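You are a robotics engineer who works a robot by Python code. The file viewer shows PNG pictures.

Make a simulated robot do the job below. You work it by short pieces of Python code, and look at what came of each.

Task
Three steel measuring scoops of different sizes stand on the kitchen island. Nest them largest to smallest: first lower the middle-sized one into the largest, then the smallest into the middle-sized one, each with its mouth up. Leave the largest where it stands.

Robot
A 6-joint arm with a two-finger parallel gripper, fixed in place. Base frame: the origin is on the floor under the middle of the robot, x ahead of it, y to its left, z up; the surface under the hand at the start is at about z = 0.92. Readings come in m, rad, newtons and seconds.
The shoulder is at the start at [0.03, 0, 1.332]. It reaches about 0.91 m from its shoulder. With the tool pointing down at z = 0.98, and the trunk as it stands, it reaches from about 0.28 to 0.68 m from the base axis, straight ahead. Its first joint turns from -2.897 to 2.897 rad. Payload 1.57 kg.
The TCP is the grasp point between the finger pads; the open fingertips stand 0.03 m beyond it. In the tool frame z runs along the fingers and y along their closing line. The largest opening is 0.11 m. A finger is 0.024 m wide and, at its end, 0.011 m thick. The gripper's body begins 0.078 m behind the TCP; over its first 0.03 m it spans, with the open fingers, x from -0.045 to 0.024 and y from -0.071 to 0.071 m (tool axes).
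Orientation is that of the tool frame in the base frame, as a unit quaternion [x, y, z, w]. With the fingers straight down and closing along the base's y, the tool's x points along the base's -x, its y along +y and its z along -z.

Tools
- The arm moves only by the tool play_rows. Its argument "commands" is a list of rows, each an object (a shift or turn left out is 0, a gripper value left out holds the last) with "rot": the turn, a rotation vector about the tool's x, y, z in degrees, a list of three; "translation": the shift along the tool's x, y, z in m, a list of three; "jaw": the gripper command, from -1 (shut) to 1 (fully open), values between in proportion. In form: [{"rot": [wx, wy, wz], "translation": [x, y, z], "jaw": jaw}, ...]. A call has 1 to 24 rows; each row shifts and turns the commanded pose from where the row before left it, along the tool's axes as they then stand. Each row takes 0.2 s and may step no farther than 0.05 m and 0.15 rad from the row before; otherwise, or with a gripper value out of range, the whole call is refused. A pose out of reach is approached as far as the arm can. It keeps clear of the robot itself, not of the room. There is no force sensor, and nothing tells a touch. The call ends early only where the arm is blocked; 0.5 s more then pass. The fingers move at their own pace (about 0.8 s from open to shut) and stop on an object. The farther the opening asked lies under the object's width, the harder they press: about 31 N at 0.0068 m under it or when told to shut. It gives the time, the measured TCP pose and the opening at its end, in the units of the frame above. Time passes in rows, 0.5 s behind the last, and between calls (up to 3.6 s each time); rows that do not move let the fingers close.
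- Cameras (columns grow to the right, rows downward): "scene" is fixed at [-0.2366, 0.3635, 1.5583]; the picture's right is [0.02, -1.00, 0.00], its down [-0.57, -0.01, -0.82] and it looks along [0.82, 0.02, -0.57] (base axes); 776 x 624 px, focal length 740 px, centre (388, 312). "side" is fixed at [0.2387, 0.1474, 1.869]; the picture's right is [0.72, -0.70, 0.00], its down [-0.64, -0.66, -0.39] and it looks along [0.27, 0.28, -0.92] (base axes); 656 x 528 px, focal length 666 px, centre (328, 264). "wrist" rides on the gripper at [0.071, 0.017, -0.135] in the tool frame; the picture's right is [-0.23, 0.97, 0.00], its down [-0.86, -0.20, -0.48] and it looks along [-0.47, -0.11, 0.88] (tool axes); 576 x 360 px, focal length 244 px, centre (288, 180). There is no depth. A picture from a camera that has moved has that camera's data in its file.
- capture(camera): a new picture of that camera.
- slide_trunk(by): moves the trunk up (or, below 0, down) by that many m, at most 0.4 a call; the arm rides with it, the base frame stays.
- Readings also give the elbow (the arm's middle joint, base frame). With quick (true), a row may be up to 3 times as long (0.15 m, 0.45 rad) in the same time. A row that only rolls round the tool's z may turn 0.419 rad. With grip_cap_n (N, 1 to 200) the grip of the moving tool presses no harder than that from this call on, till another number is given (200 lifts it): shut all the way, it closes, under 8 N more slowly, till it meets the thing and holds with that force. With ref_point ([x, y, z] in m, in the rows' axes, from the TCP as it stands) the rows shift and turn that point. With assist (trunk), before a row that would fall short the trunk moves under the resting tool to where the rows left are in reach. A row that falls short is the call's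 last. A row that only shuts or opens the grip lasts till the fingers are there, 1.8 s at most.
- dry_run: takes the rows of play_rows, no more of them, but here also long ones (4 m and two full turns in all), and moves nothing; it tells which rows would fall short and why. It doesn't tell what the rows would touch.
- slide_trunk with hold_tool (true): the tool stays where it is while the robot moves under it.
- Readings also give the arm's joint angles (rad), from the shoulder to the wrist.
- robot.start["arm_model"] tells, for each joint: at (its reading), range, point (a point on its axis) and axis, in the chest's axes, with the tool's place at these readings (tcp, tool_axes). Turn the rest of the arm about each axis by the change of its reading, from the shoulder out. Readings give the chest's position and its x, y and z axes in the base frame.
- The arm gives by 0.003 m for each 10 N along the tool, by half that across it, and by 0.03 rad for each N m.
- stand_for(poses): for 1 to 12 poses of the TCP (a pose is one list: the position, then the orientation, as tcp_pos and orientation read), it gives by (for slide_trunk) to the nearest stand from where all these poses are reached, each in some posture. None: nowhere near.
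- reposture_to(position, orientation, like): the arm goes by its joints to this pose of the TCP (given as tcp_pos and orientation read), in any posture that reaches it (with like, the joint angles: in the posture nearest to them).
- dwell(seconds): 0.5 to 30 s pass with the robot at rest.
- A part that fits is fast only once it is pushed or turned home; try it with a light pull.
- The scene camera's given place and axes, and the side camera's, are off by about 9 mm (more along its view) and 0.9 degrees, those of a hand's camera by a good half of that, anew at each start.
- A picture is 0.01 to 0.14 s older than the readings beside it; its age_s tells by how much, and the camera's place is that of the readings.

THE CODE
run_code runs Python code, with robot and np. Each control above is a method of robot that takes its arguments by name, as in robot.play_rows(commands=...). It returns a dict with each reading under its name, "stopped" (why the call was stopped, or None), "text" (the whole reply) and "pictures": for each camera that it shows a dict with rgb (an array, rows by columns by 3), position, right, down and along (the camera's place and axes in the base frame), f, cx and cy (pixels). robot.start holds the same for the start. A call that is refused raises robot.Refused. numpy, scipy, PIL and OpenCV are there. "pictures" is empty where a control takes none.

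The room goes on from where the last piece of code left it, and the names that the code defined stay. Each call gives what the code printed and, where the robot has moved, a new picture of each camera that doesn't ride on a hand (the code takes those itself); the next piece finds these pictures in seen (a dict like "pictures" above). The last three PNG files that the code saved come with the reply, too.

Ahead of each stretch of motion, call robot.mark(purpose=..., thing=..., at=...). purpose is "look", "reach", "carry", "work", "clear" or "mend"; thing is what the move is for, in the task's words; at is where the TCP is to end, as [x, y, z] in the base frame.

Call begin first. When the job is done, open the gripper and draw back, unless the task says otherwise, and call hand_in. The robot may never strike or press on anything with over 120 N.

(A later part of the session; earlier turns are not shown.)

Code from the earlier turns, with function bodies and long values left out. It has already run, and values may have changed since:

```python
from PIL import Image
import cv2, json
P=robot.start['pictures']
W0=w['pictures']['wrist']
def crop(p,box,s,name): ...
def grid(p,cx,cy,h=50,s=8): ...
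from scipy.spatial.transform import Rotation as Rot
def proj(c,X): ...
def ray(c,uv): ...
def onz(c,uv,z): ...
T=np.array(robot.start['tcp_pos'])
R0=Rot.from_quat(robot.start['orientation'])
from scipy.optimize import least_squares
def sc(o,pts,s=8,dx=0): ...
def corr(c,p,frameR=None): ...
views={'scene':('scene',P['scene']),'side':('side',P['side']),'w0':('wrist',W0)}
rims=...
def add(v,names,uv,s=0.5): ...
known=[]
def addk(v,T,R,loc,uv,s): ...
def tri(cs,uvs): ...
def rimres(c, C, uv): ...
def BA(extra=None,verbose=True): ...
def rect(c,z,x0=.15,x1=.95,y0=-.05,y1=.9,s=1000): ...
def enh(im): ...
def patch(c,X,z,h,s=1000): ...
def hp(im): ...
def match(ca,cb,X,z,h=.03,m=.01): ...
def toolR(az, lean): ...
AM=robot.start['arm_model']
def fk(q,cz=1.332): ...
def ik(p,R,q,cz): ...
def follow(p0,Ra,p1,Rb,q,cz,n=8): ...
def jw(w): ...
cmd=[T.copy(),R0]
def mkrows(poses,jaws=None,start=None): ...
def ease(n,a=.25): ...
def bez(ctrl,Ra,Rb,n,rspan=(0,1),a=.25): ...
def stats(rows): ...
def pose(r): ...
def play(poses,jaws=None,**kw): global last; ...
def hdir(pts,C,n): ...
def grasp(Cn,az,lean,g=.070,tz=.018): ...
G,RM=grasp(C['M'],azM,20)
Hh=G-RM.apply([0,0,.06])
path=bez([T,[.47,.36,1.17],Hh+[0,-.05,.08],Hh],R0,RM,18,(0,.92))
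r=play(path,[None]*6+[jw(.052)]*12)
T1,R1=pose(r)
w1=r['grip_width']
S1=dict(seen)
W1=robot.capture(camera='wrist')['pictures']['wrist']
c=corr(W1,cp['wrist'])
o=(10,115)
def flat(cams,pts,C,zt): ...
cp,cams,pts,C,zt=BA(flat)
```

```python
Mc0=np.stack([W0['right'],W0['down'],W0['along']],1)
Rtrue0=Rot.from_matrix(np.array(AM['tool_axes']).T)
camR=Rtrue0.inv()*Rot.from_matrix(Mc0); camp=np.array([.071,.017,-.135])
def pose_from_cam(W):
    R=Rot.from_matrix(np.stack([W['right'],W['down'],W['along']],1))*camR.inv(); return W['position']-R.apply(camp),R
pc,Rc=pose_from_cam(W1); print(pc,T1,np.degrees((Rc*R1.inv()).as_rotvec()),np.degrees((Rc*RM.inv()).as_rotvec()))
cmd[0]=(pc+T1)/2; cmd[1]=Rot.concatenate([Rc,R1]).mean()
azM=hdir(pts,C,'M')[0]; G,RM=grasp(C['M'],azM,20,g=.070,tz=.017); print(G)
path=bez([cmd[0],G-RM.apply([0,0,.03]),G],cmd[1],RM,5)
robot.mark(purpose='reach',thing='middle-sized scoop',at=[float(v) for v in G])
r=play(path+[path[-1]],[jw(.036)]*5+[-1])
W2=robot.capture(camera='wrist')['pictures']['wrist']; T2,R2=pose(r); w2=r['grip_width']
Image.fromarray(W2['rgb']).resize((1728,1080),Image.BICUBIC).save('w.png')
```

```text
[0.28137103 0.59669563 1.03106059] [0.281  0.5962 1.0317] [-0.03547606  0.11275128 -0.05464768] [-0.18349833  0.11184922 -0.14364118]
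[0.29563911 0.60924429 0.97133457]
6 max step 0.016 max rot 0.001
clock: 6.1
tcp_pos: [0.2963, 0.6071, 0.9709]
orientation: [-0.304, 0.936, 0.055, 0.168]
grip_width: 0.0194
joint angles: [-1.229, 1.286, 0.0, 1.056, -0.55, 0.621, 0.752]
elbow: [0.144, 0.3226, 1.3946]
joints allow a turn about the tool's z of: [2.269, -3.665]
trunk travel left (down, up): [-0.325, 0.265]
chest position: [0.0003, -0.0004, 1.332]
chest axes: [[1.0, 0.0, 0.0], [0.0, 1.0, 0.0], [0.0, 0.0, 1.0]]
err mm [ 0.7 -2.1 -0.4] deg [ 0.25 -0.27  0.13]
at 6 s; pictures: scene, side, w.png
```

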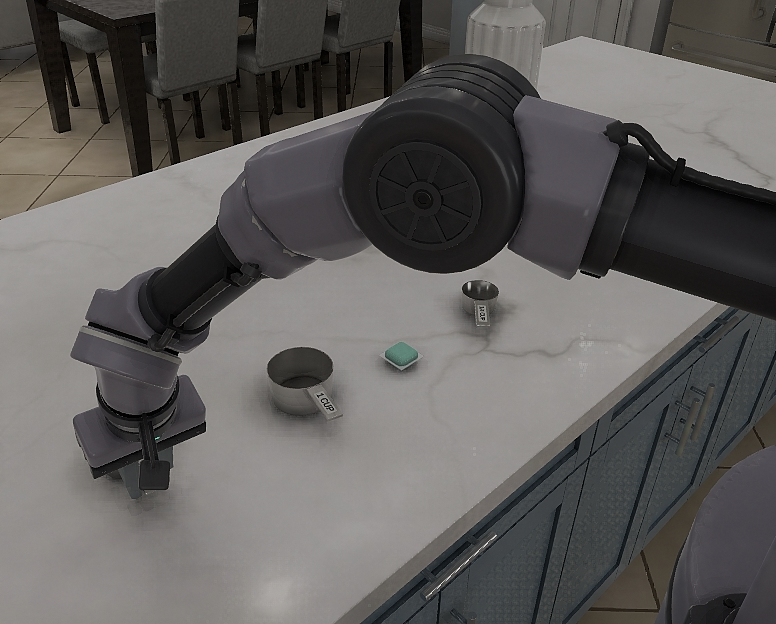

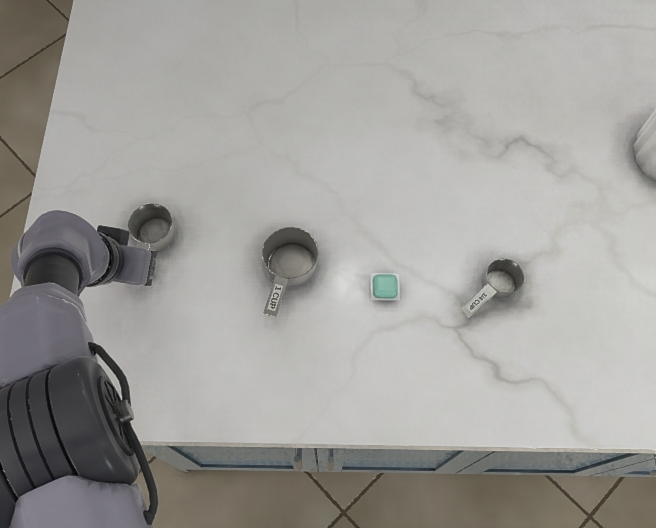

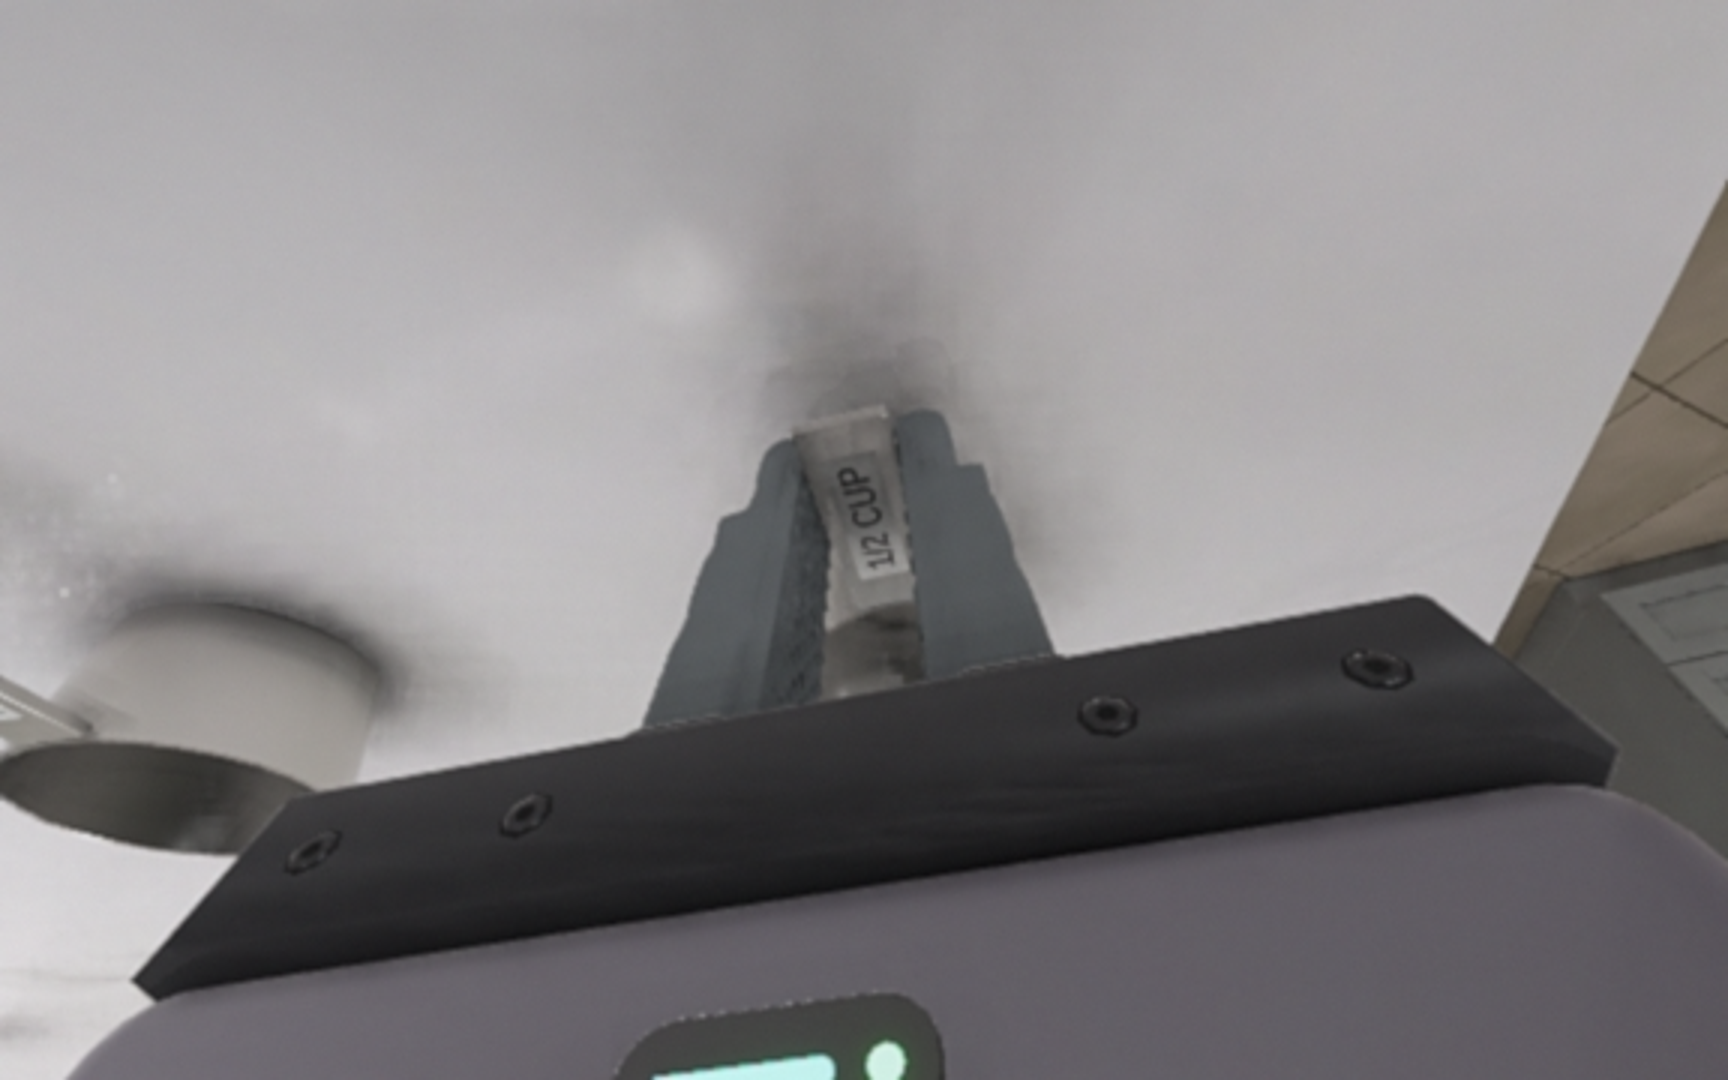

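```python
S2=dict(seen)
print(pose_from_cam(W2)[0],T2)
# inner floor circles
fl={'L':[('scene',sc((254,332),[(220,418),(260,385),(330,358),(400,350),(480,363),(545,395)])),('side',sc((238,222),[(1055,340),(1070,280),(1110,215),(1170,182),(1240,170),(1320,190),(1380,240),(1410,300)],dx=800))],
'M':[('scene',sc((78,405),[(235,400),(280,352),(360,310),(440,297),(500,303),(540,318)])),('side',sc((98,192),[(1115,340),(1130,285),(1170,235),(1220,210),(1280,203),(1340,220),(1372,255)],dx=800)),('w1',sc((225,95),[(570,768),(630,808),(720,826),(820,810),(900,765),(950,715)],10))],
'S':[('side',sc((444,238),[(1160,278),(1200,255),(1250,250),(1310,272),(1355,315),(1374,370)],dx=800))]}
for n in fl:
    f=lambda x: np.concatenate([rimres(cams[v],np.r_[C[n][:2],x],uv) for v,uv in fl[n]])
    s=least_squares(f,[zt+.002,.03],x_scale=.01); print(n,'floor z above table',s.x[0]-zt,'r',s.x[1],np.abs(s.fun).max())
def circ(Cc,z,r,n=120):
    a=np.linspace(0,2*np.pi,n); return np.stack([Cc[0]+r*np.cos(a),Cc[1]+r*np.sin(a),np.full(n,z)],1)
def over(p,c,cx,cy,h,s,curves):
    im=grid(p,cx,cy,h,s)
    for X,col in curves:
        uv=(proj(c,X)-[cx-h,cy-h])*s
        for u in uv: cv2.circle(im,(int(u[0]),int(u[1])),1,col,-1)
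    return im
def cv_(n,rb): return [(circ(C[n],C[n][2],C[n][3]),(255,0,0)),(circ(C[n],zt,rb),(0,255,0))]
Image.fromarray(np.hstack([over(P['scene'],cams['scene'],304,382,50,8,cv_('L',.036)),over(W1,cams['w1'],110,200,50,8,cv_('L',.036))])).save('a.png')
Image.fromarray(np.hstack([over(P['scene'],cams['scene'],128,455,50,8,cv_('M',.029)),over(P['scene'],cams['scene'],480,304,50,8,cv_('S',.0235))])).save('b.png')
c2=corr(W2,cp['wrist'])
Image.fromarray(np.hstack([over(W2,c2,288,175,50,8,[(np.array([pts[k] for k in pts if k[0]=='M']),(255,0,0))]+cv_('M',.029)),over(S2['side'],cams['side'],148,242,50,8,cv_('M',.029))])).save('c.png')
```

```text
[0.29671236 0.60818621 0.96981122] [0.2963 0.6071 0.9709]
L floor z above table 0.00498963631275906 r 0.03447920725041377 0.9019269136388438
M floor z above table 0.003469711153842092 r 0.027391642756220476 0.6045794307161068
S floor z above table -0.0005224348820065394 r 0.02375205543561116 0.1234964548855563
at 6 s; pictures: a.png, b.png, c.png
```

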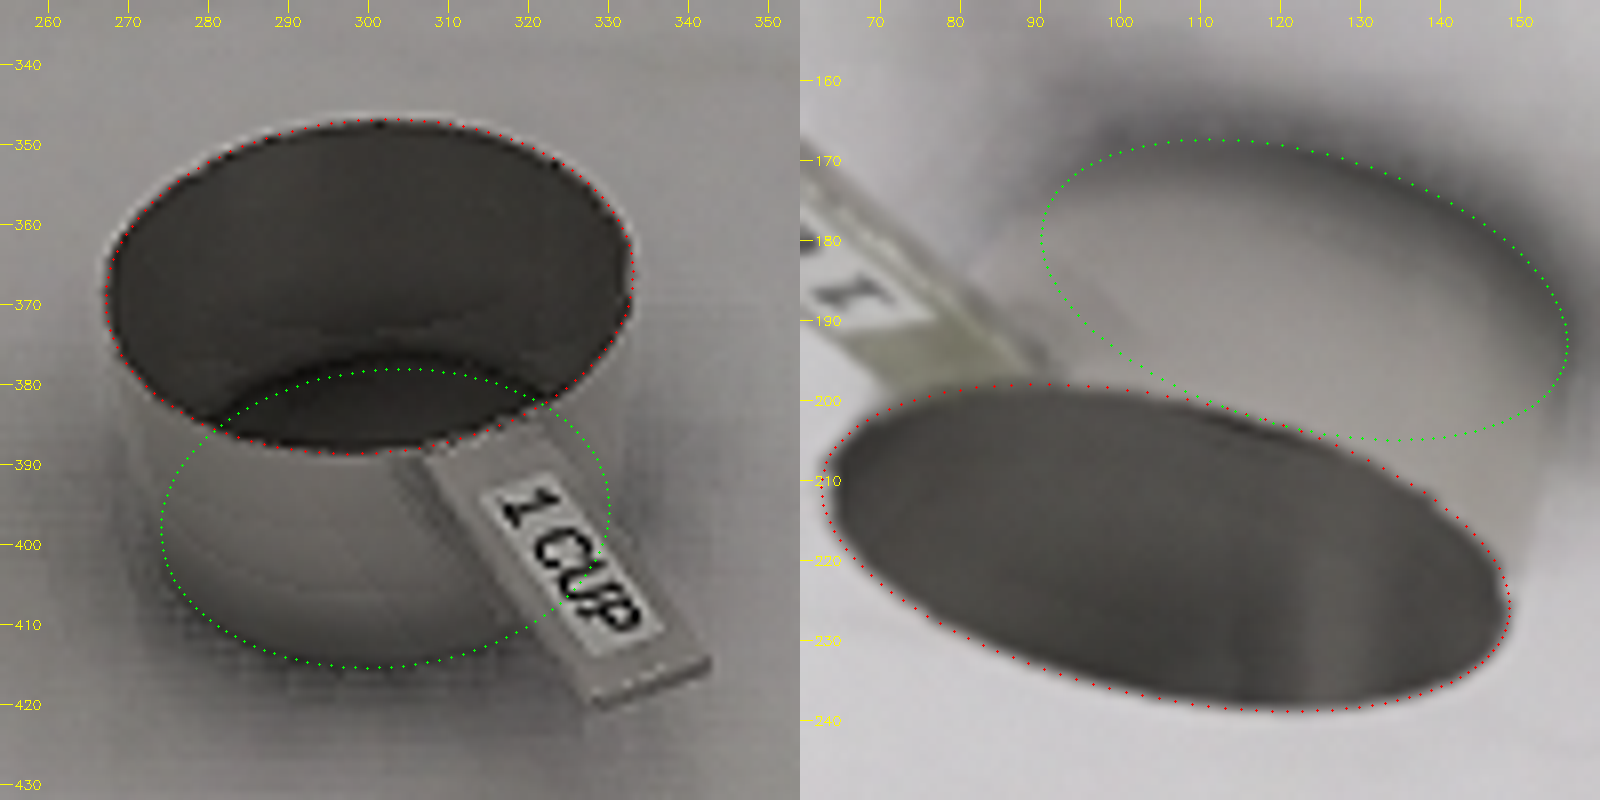

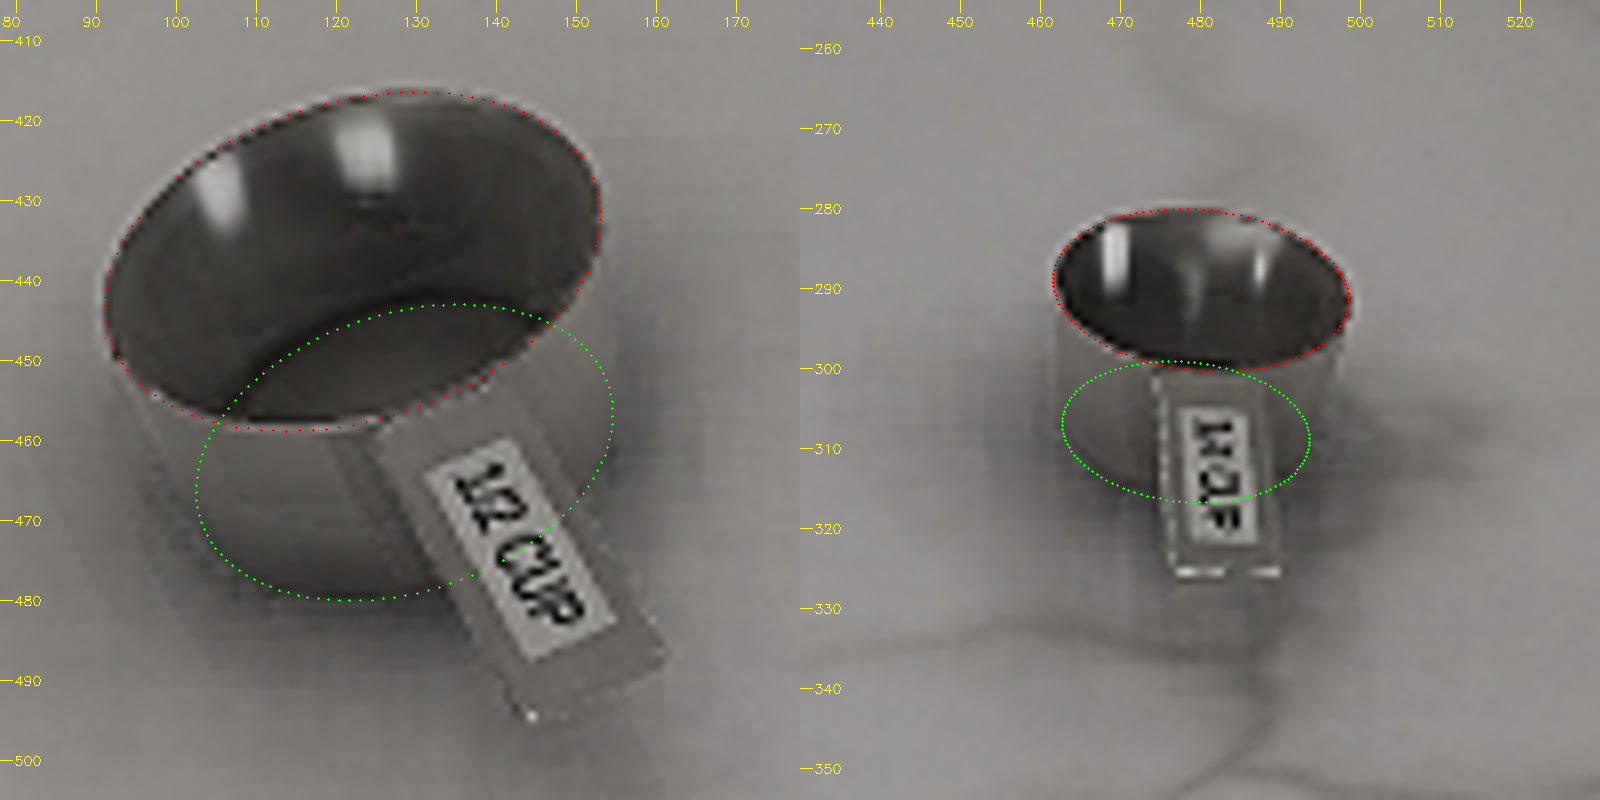

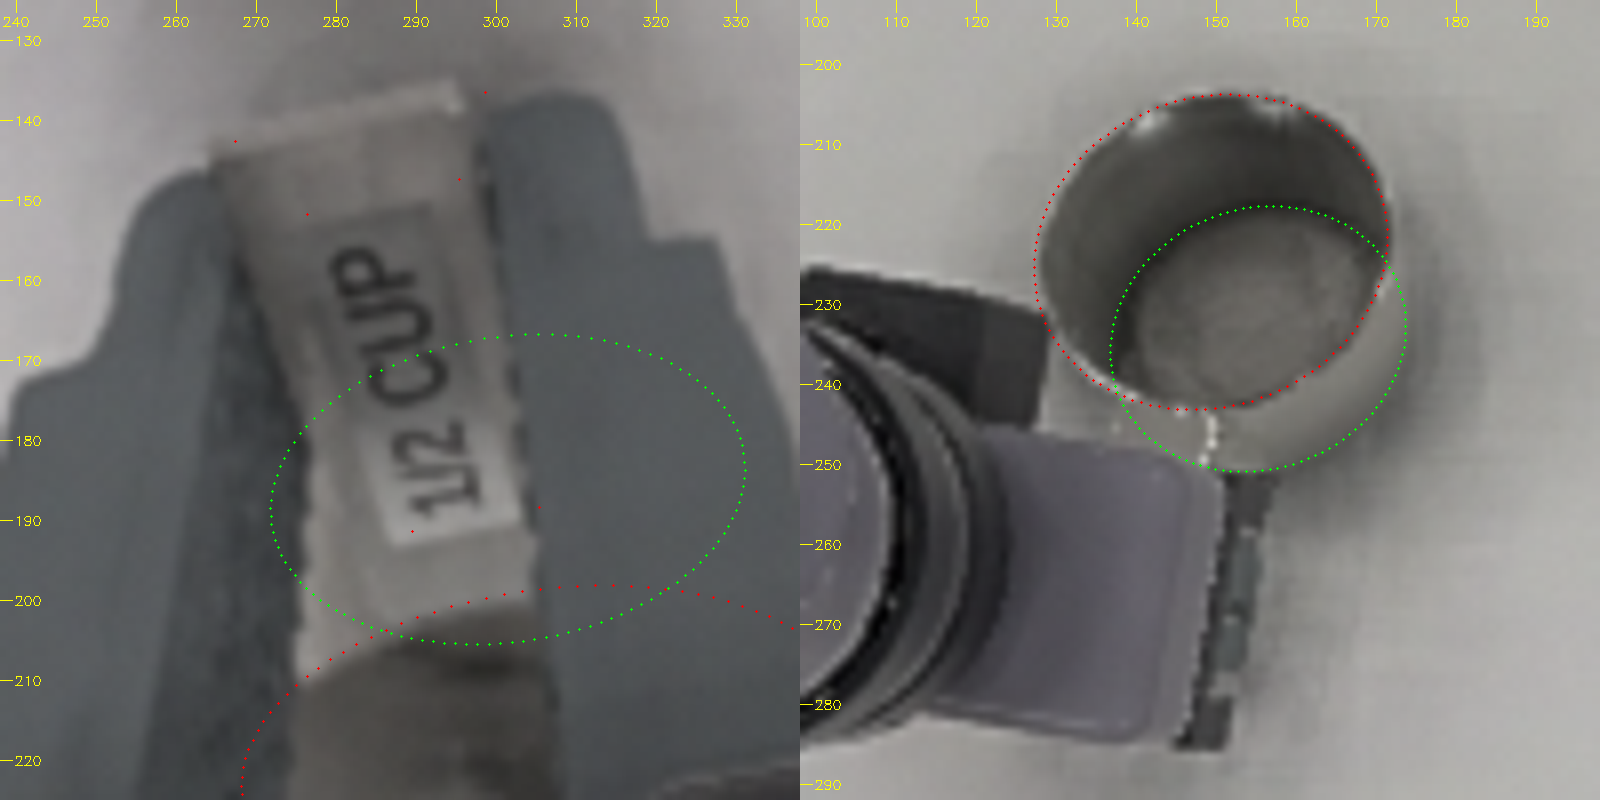

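```python
pc,Rc=pose_from_cam(W2); Tg=(pc+T2)/2; Rg=Rot.concatenate([Rc,R2,RM]).mean()
def objR(az,tilt): return Rot.from_euler('z',az,degrees=True)*Rot.from_euler('y',tilt,degrees=True)
relp=Rg.inv().apply(C['M'][:3]-Tg); print(relp); relp[1]=0
relR=RM.inv()*objR(azM,0)
def tool_for(Xo,Ro,relp,relR):
    R=Ro*relR.inv(); return Xo-R.apply(relp),R
azP=78; uP=np.array([np.cos(np.radians(azP)),np.sin(np.radians(azP)),0])
Xf=np.r_[C['L'][:2],zt+.0455]+.002*uP
Gf,Rf=tool_for(Xf,objR(azP,7.5),relp,relR); print(Gf)
cmd[0]=Tg; cmd[1]=Rg
Hf=Gf+[0,0,.058]
path=bez([Tg,Tg+[0,0,.11],Tg+[.03,-.04,.13],Hf+[-.01,.01,.05],Hf],Rg,Rf,15,(.12,.92))
for p,R in path:
    X=p+R.apply(relp); print(p.round(3),'cup',X.round(3),'dist to L',np.linalg.norm(X[:2]-C['L'][:2]).round(3),'bottom over L rim',(X[2]-.043-C['L'][2]).round(3))
stats(mkrows(path))
robot.mark(purpose='carry',thing='middle-sized scoop',at=[float(v) for v in Hf])
r=play(path)
W3=robot.capture(camera='wrist')['pictures']['wrist']; T3,R3=pose(r)
Image.fromarray(W3['rgb']).resize((1728,1080),Image.BICUBIC).save('w.png')
```

```text
[-0.06655669  0.00167219  0.03937152]
[0.4609133  0.39497542 0.98707234]
[0.297 0.608 0.976] cup [0.358 0.652 0.962] dist to L 0.221 bottom over L rim -0.047
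[0.297 0.607 0.99 ] cup [0.358 0.652 0.976] dist to L 0.221 bottom over L rim -0.033
[0.299 0.604 1.012] cup [0.36  0.649 0.998] dist to L 0.217 bottom over L rim -0.011
[0.306 0.596 1.039] cup [0.363 0.645 1.024] dist to L 0.212 bottom over L rim 0.015
[0.318 0.579 1.061] cup [0.372 0.633 1.044] dist to L 0.197 bottom over L rim 0.035
[0.334 0.558 1.074] cup [0.383 0.615 1.057] dist to L 0.177 bottom over L rim 0.047
[0.351 0.536 1.081] cup [0.396 0.596 1.063] dist to L 0.154 bottom over L rim 0.054
[0.369 0.512 1.084] cup [0.409 0.576 1.065] dist to L 0.129 bottom over L rim 0.056
[0.387 0.489 1.085] cup [0.422 0.555 1.064] dist to L 0.105 bottom over L rim 0.055
[0.405 0.465 1.083] cup [0.435 0.534 1.061] dist to L 0.08 bottom over L rim 0.052
[0.423 0.442 1.078] cup [0.447 0.512 1.056] dist to L 0.055 bottom over L rim 0.046
[0.441 0.42  1.07 ] cup [0.459 0.492 1.047] dist to L 0.032 bottom over L rim 0.037
[0.453 0.404 1.06 ] cup [0.469 0.476 1.036] dist to L 0.013 bottom over L rim 0.027
[0.459 0.397 1.051] cup [0.475 0.469 1.026] dist to L 0.004 bottom over L rim 0.017
[0.461 0.395 1.045] cup [0.476 0.467 1.021] dist to L 0.002 bottom over L rim 0.012
15 max step 0.0297 max rot 0.079
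15 max step 0.0297 max rot 0.079
clock: 9.4
tcp_pos: [0.4585, 0.3941, 1.0467]
orientation: [-0.626, 0.772, 0.069, 0.087]
grip_width: 0.0193
joint angles: [-0.684, 0.962, 0.0, 1.459, 0.096, 0.653, -1.056]
elbow: [0.264, 0.1901, 1.4992]
joints allow a turn about the tool's z of: [4.014, -1.92]
trunk travel left (down, up): [-0.325, 0.265]
chest position: [0.0006, -0.0003, 1.332]
chest axes: [[1.0, 0.0, -0.0003], [0.0, 1.0, -0.0001], [0.0003, 0.0001, 1.0]]
err mm [-2.4 -0.9  1.6] deg [ 0.21 -0.19  0.06]
at 9 s; pictures: scene, side, w.png
```

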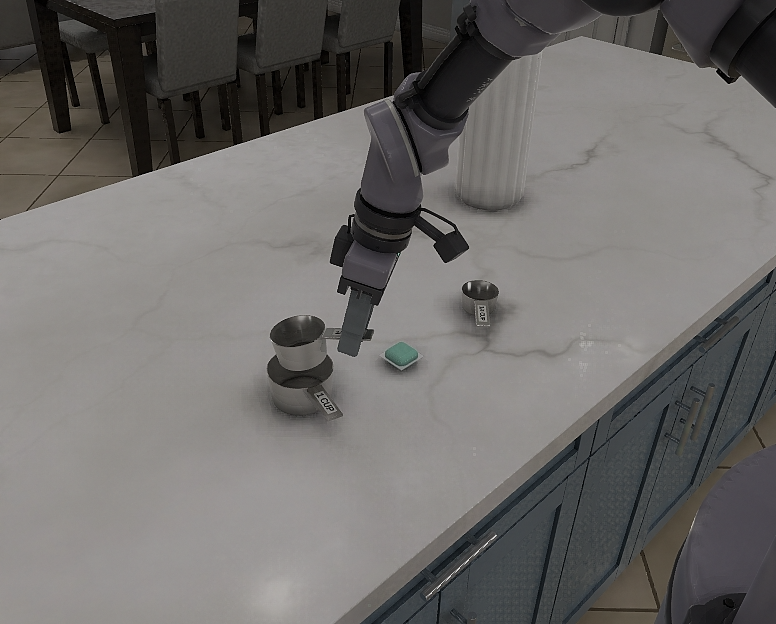

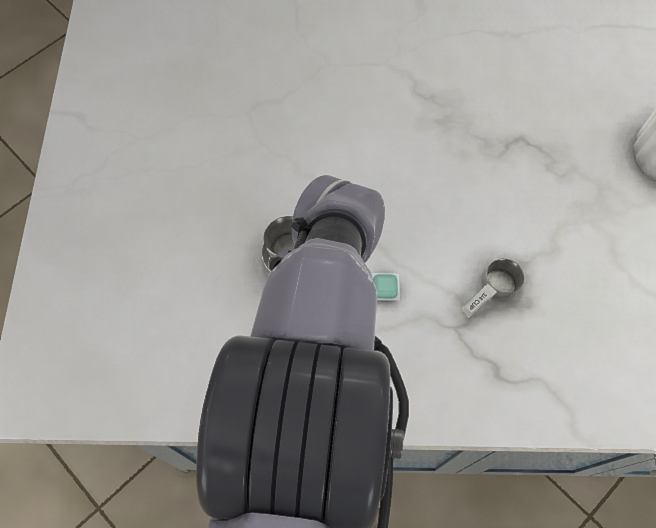

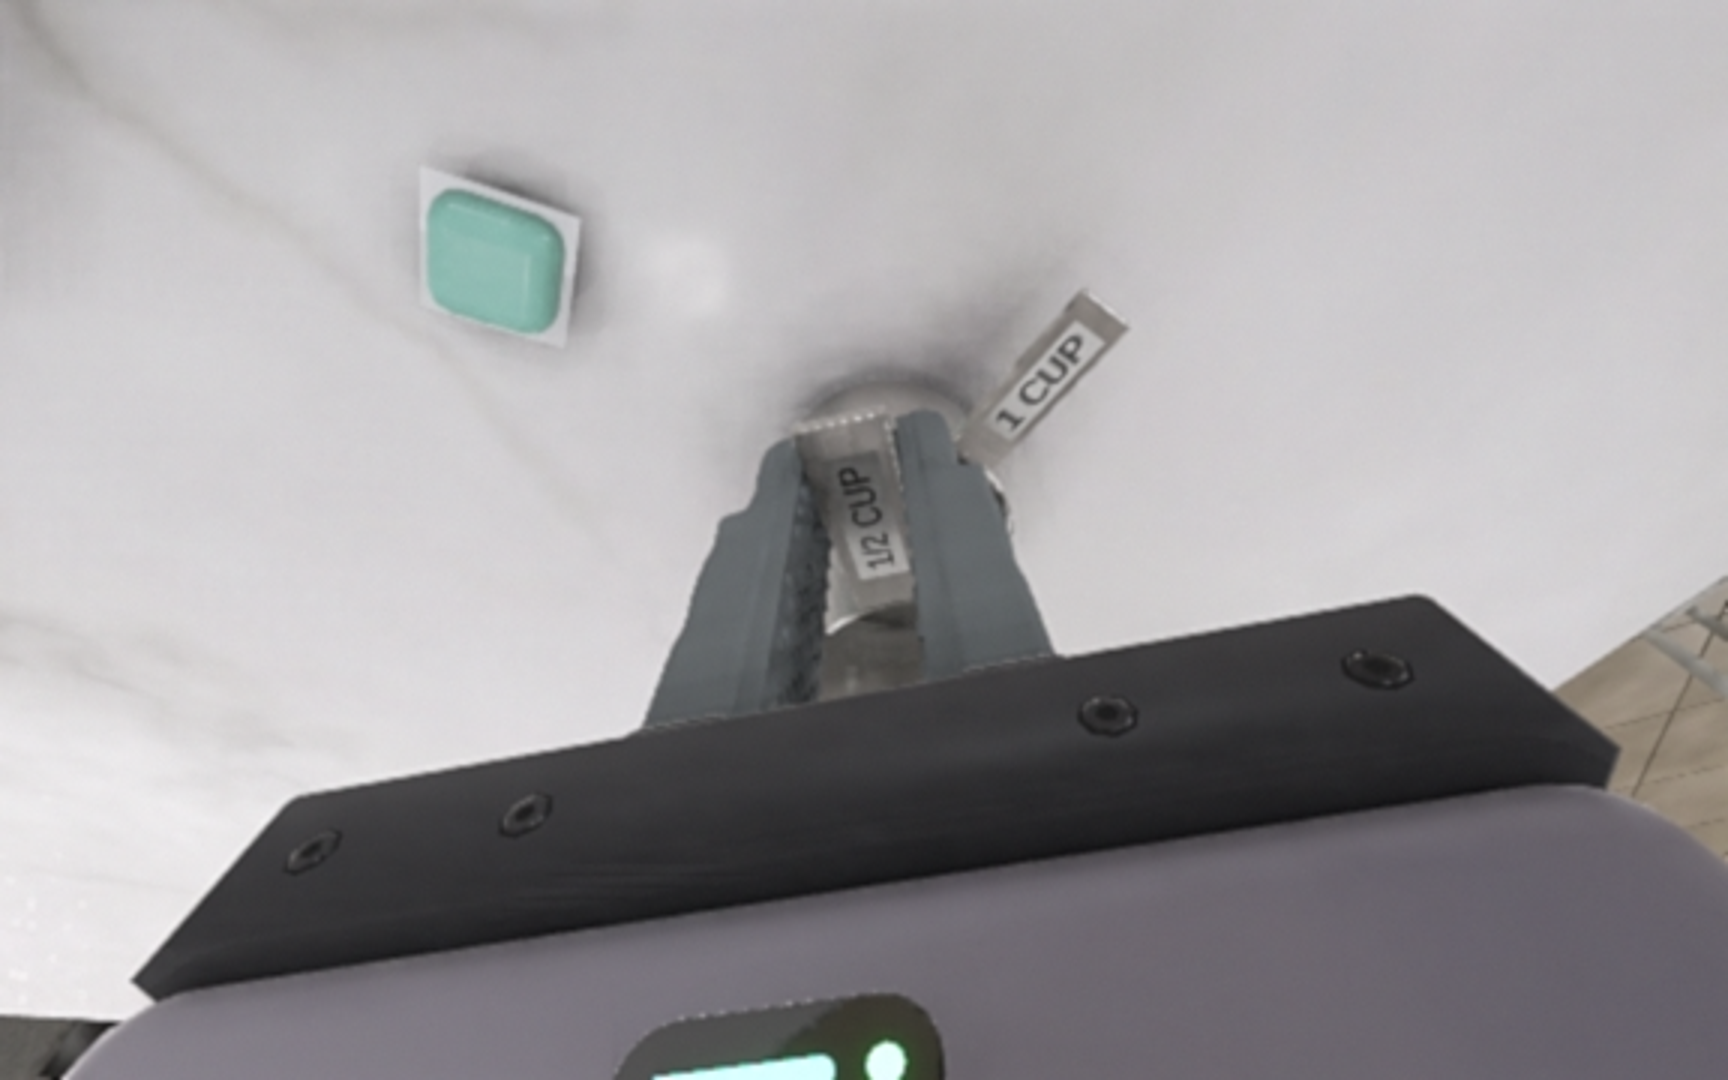

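```python
S3=dict(seen)
W3b=robot.capture(camera='wrist')['pictures']['wrist']
pc,Rc=pose_from_cam(W3); print(pc,pose_from_cam(W3b)[0],T3,Hf)
Tn=(pc+T3)/2; Rn=Rot.concatenate([Rc,R3]).mean()
dims={'L':(.0413,.036,.0485,.101),'M':(.0337,.029,.039,.0935),'S':(.0277,.0237,.032,.088)}
def model(n,X,R):
    rt,rb,h,hl=dims[n]
    hd=np.concatenate([np.linspace([-rt,.0095,0],[-hl,.0095,0],20),np.linspace([-hl,.0095,0],[-hl,-.0095,0],8),np.linspace([-hl,-.0095,0],[-rt,-.0095,0],20)])
    return [(X+R.apply(circ([0,0],0,rt,70)),(255,0,0)),(X+R.apply(circ([0,0],-h,rb,70)),(0,255,0)),(X+R.apply(hd),(0,255,255))]
mM=model('M',Tn+Rn.apply(relp),Rn*relR); mL=model('L',C['L'][:3],objR(hdir(pts,C,'L')[0],0))
print('M centre now',Tn+Rn.apply(relp),'target',Xf)
Image.fromarray(np.hstack([over(S3['scene'],cams['scene'],320,360,60,7,mM+mL[:1]),over(S3['side'],cams['side'],288,245,42,10,mM+mL[:1])])).save('a.png')
c3=corr(W3,cp['wrist'])
Image.fromarray(over(W3,c3,320,150,70,9,mL+mM[2:]+[(np.array([pts[k] for k in pts if k[0]=='L']),(255,0,255))])).save('b.png')
Image.fromarray(over(W3,c3,165,85,40,12,[(np.array([pts[k] for k in pts if k[0]=='d']),(255,0,0))])).save('c.png')
```

```text
[0.45864088 0.39402671 1.04693398] [0.45864088 0.39402671 1.04693398] [0.4585 0.3941 1.0467] [0.4609133  0.39497542 1.04507234]
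M centre now [0.47385647 0.46603614 1.02302279] target [0.47619493 0.46686983 0.96303959]
at 9 s; pictures: a.png, b.png, c.png
```

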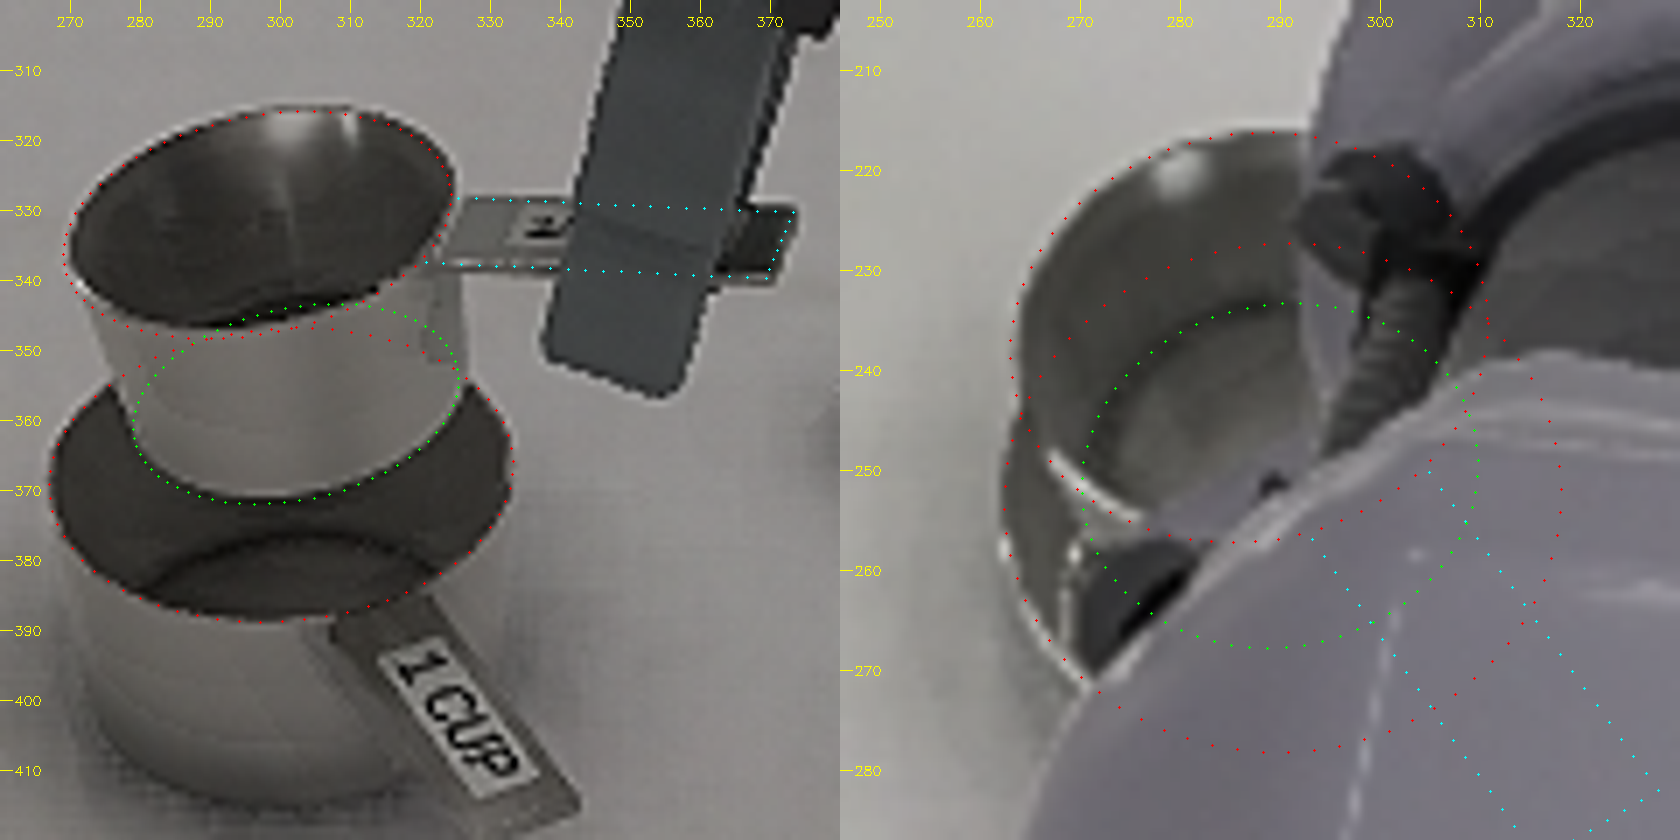

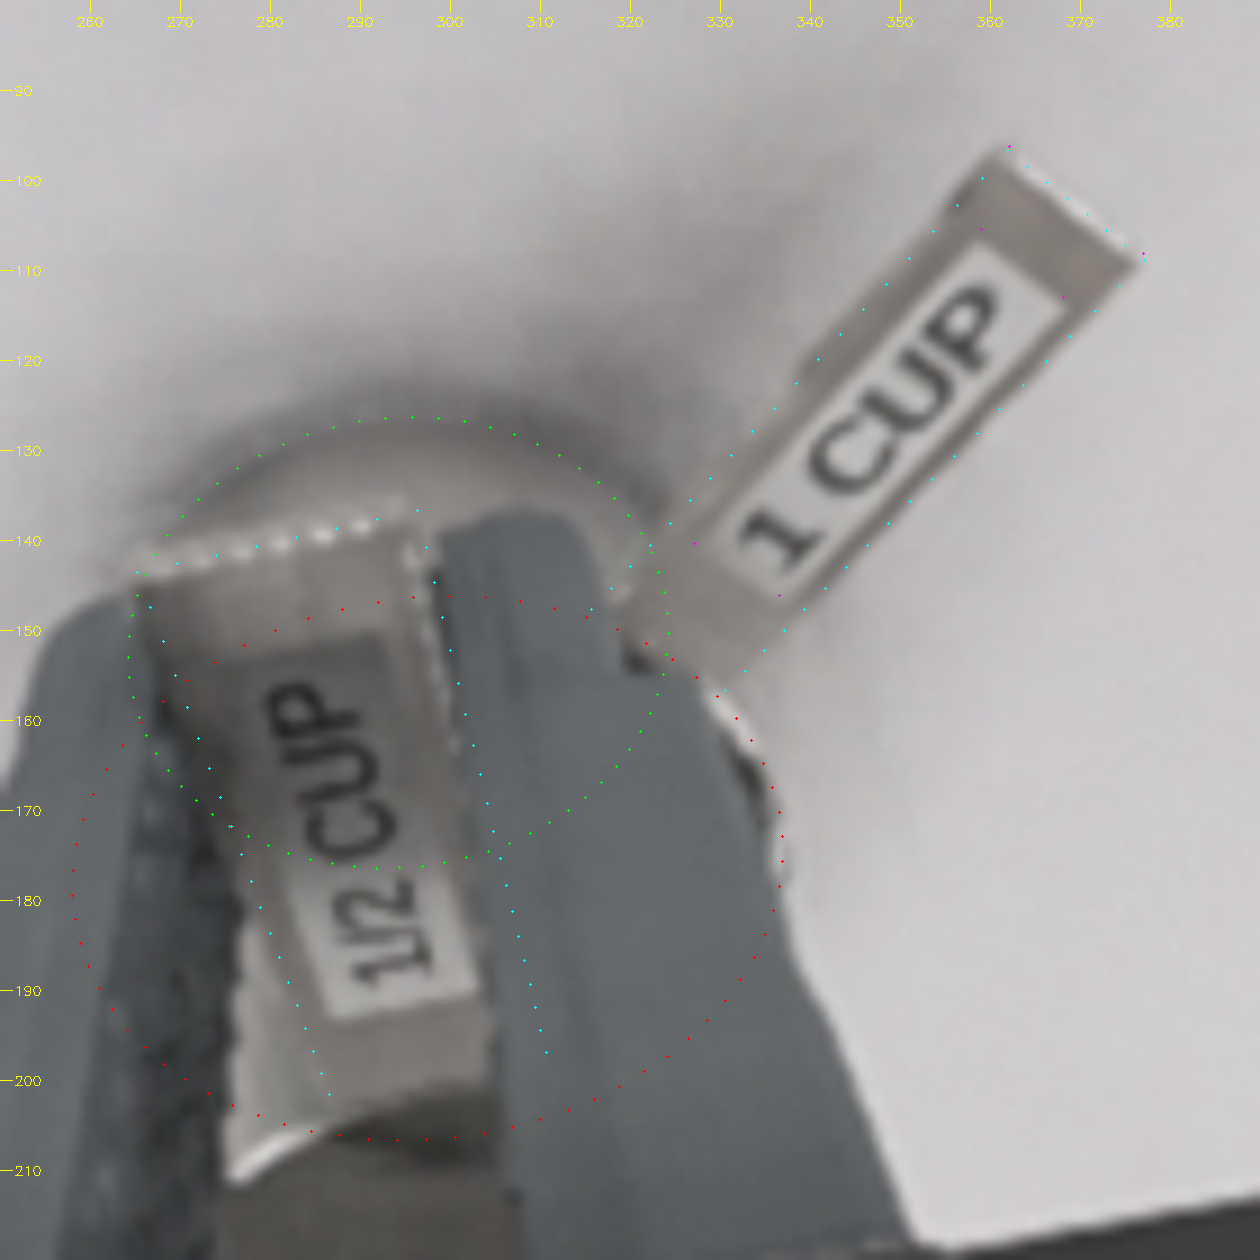

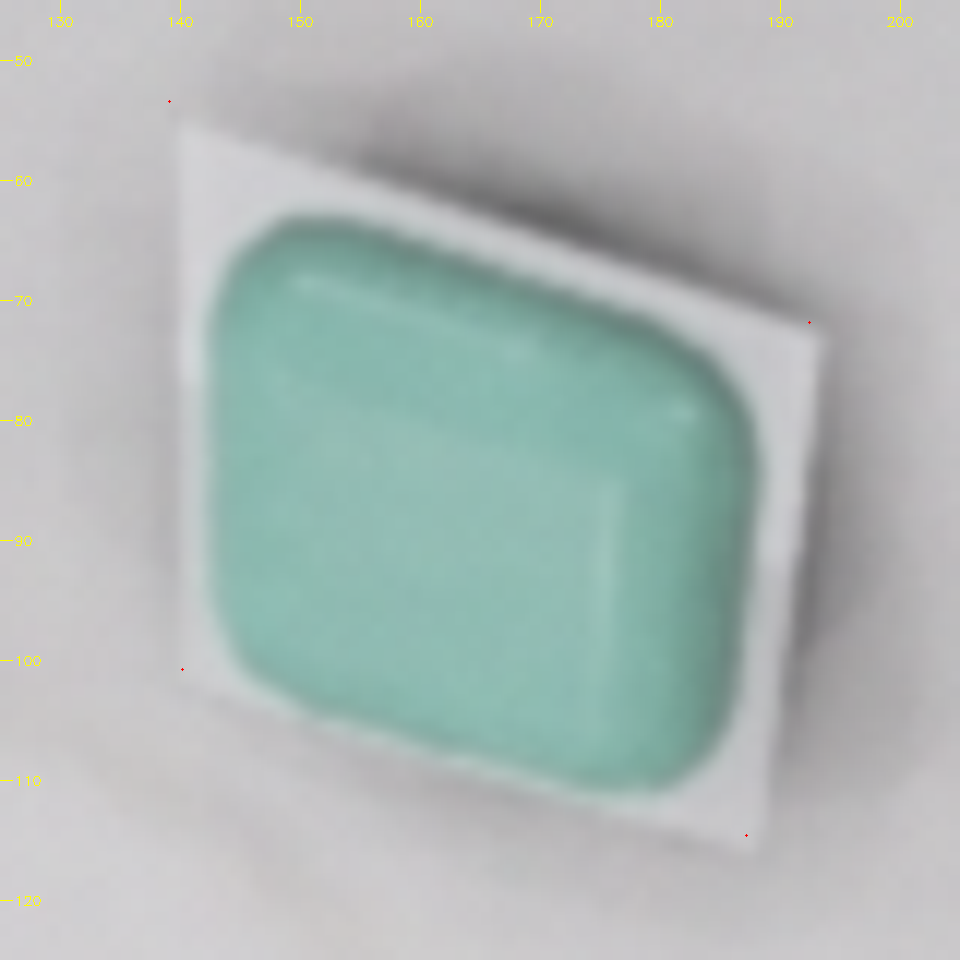

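```python
cmd[0]=Tn+.3*(Hf-Tn); cmd[1]=Rot.concatenate([Rn,Rf]).mean()
Gf2=Gf+[0,.0003,0]
path=bez([cmd[0],Gf2+[0,0,.04],Gf2],cmd[1],Rf,7,a=.4)
robot.mark(purpose='carry',thing='middle-sized scoop',at=[float(v) for v in Gf2])
r=play(path)
W4=robot.capture(camera='wrist')['pictures']['wrist']; T4,R4=pose(r)
Sc=robot.capture(camera='scene')['pictures']['scene']; Sd=robot.capture(camera='side')['pictures']['side']
pc,Rc=pose_from_cam(W4); Tn=(pc+T4)/2; Rn=Rot.concatenate([Rc,R4]).mean(); print(pc,'M centre',Tn+Rn.apply(relp),Xf)
mM=model('M',Tn+Rn.apply(relp),Rn*relR)
Image.fromarray(np.hstack([over(Sc,cams['scene'],320,375,60,7,[mM[0],mM[2]]+mL[:1]),over(Sd,cams['side'],288,245,42,10,mM[:1]+mL[:1])])).save('a.png')
Image.fromarray(over(W4,corr(W4,cp['wrist']),320,160,80,7,mL+mM[2:])).save('b.png')
```

```text
7 max step 0.0128 max rot 0.0
clock: 11.1
tcp_pos: [0.4642, 0.3947, 0.9876]
orientation: [-0.625, 0.772, 0.071, 0.09]
grip_width: 0.0193
joint angles: [-0.684, 1.101, 0.0, 1.393, 0.161, 0.564, -1.082]
elbow: [0.2823, 0.2035, 1.4572]
joints allow a turn about the tool's z of: [4.014, -1.92]
trunk travel left (down, up): [-0.325, 0.265]
chest position: [-0.001, -0.0008, 1.3324]
chest axes: [[1.0, 0.0, 0.0004], [0.0, 1.0, 0.0005], [-0.0004, -0.0005, 1.0]]
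err mm [ 3.3 -0.6  0.5] deg [ 0.62 -0.3  -0.03]
[0.46265097 0.39435077 0.98768179] M centre [0.47879715 0.46664888 0.96436381] [0.47619493 0.46686983 0.96303959]
at 11 s; pictures: scene, side, a.png, b.png
```

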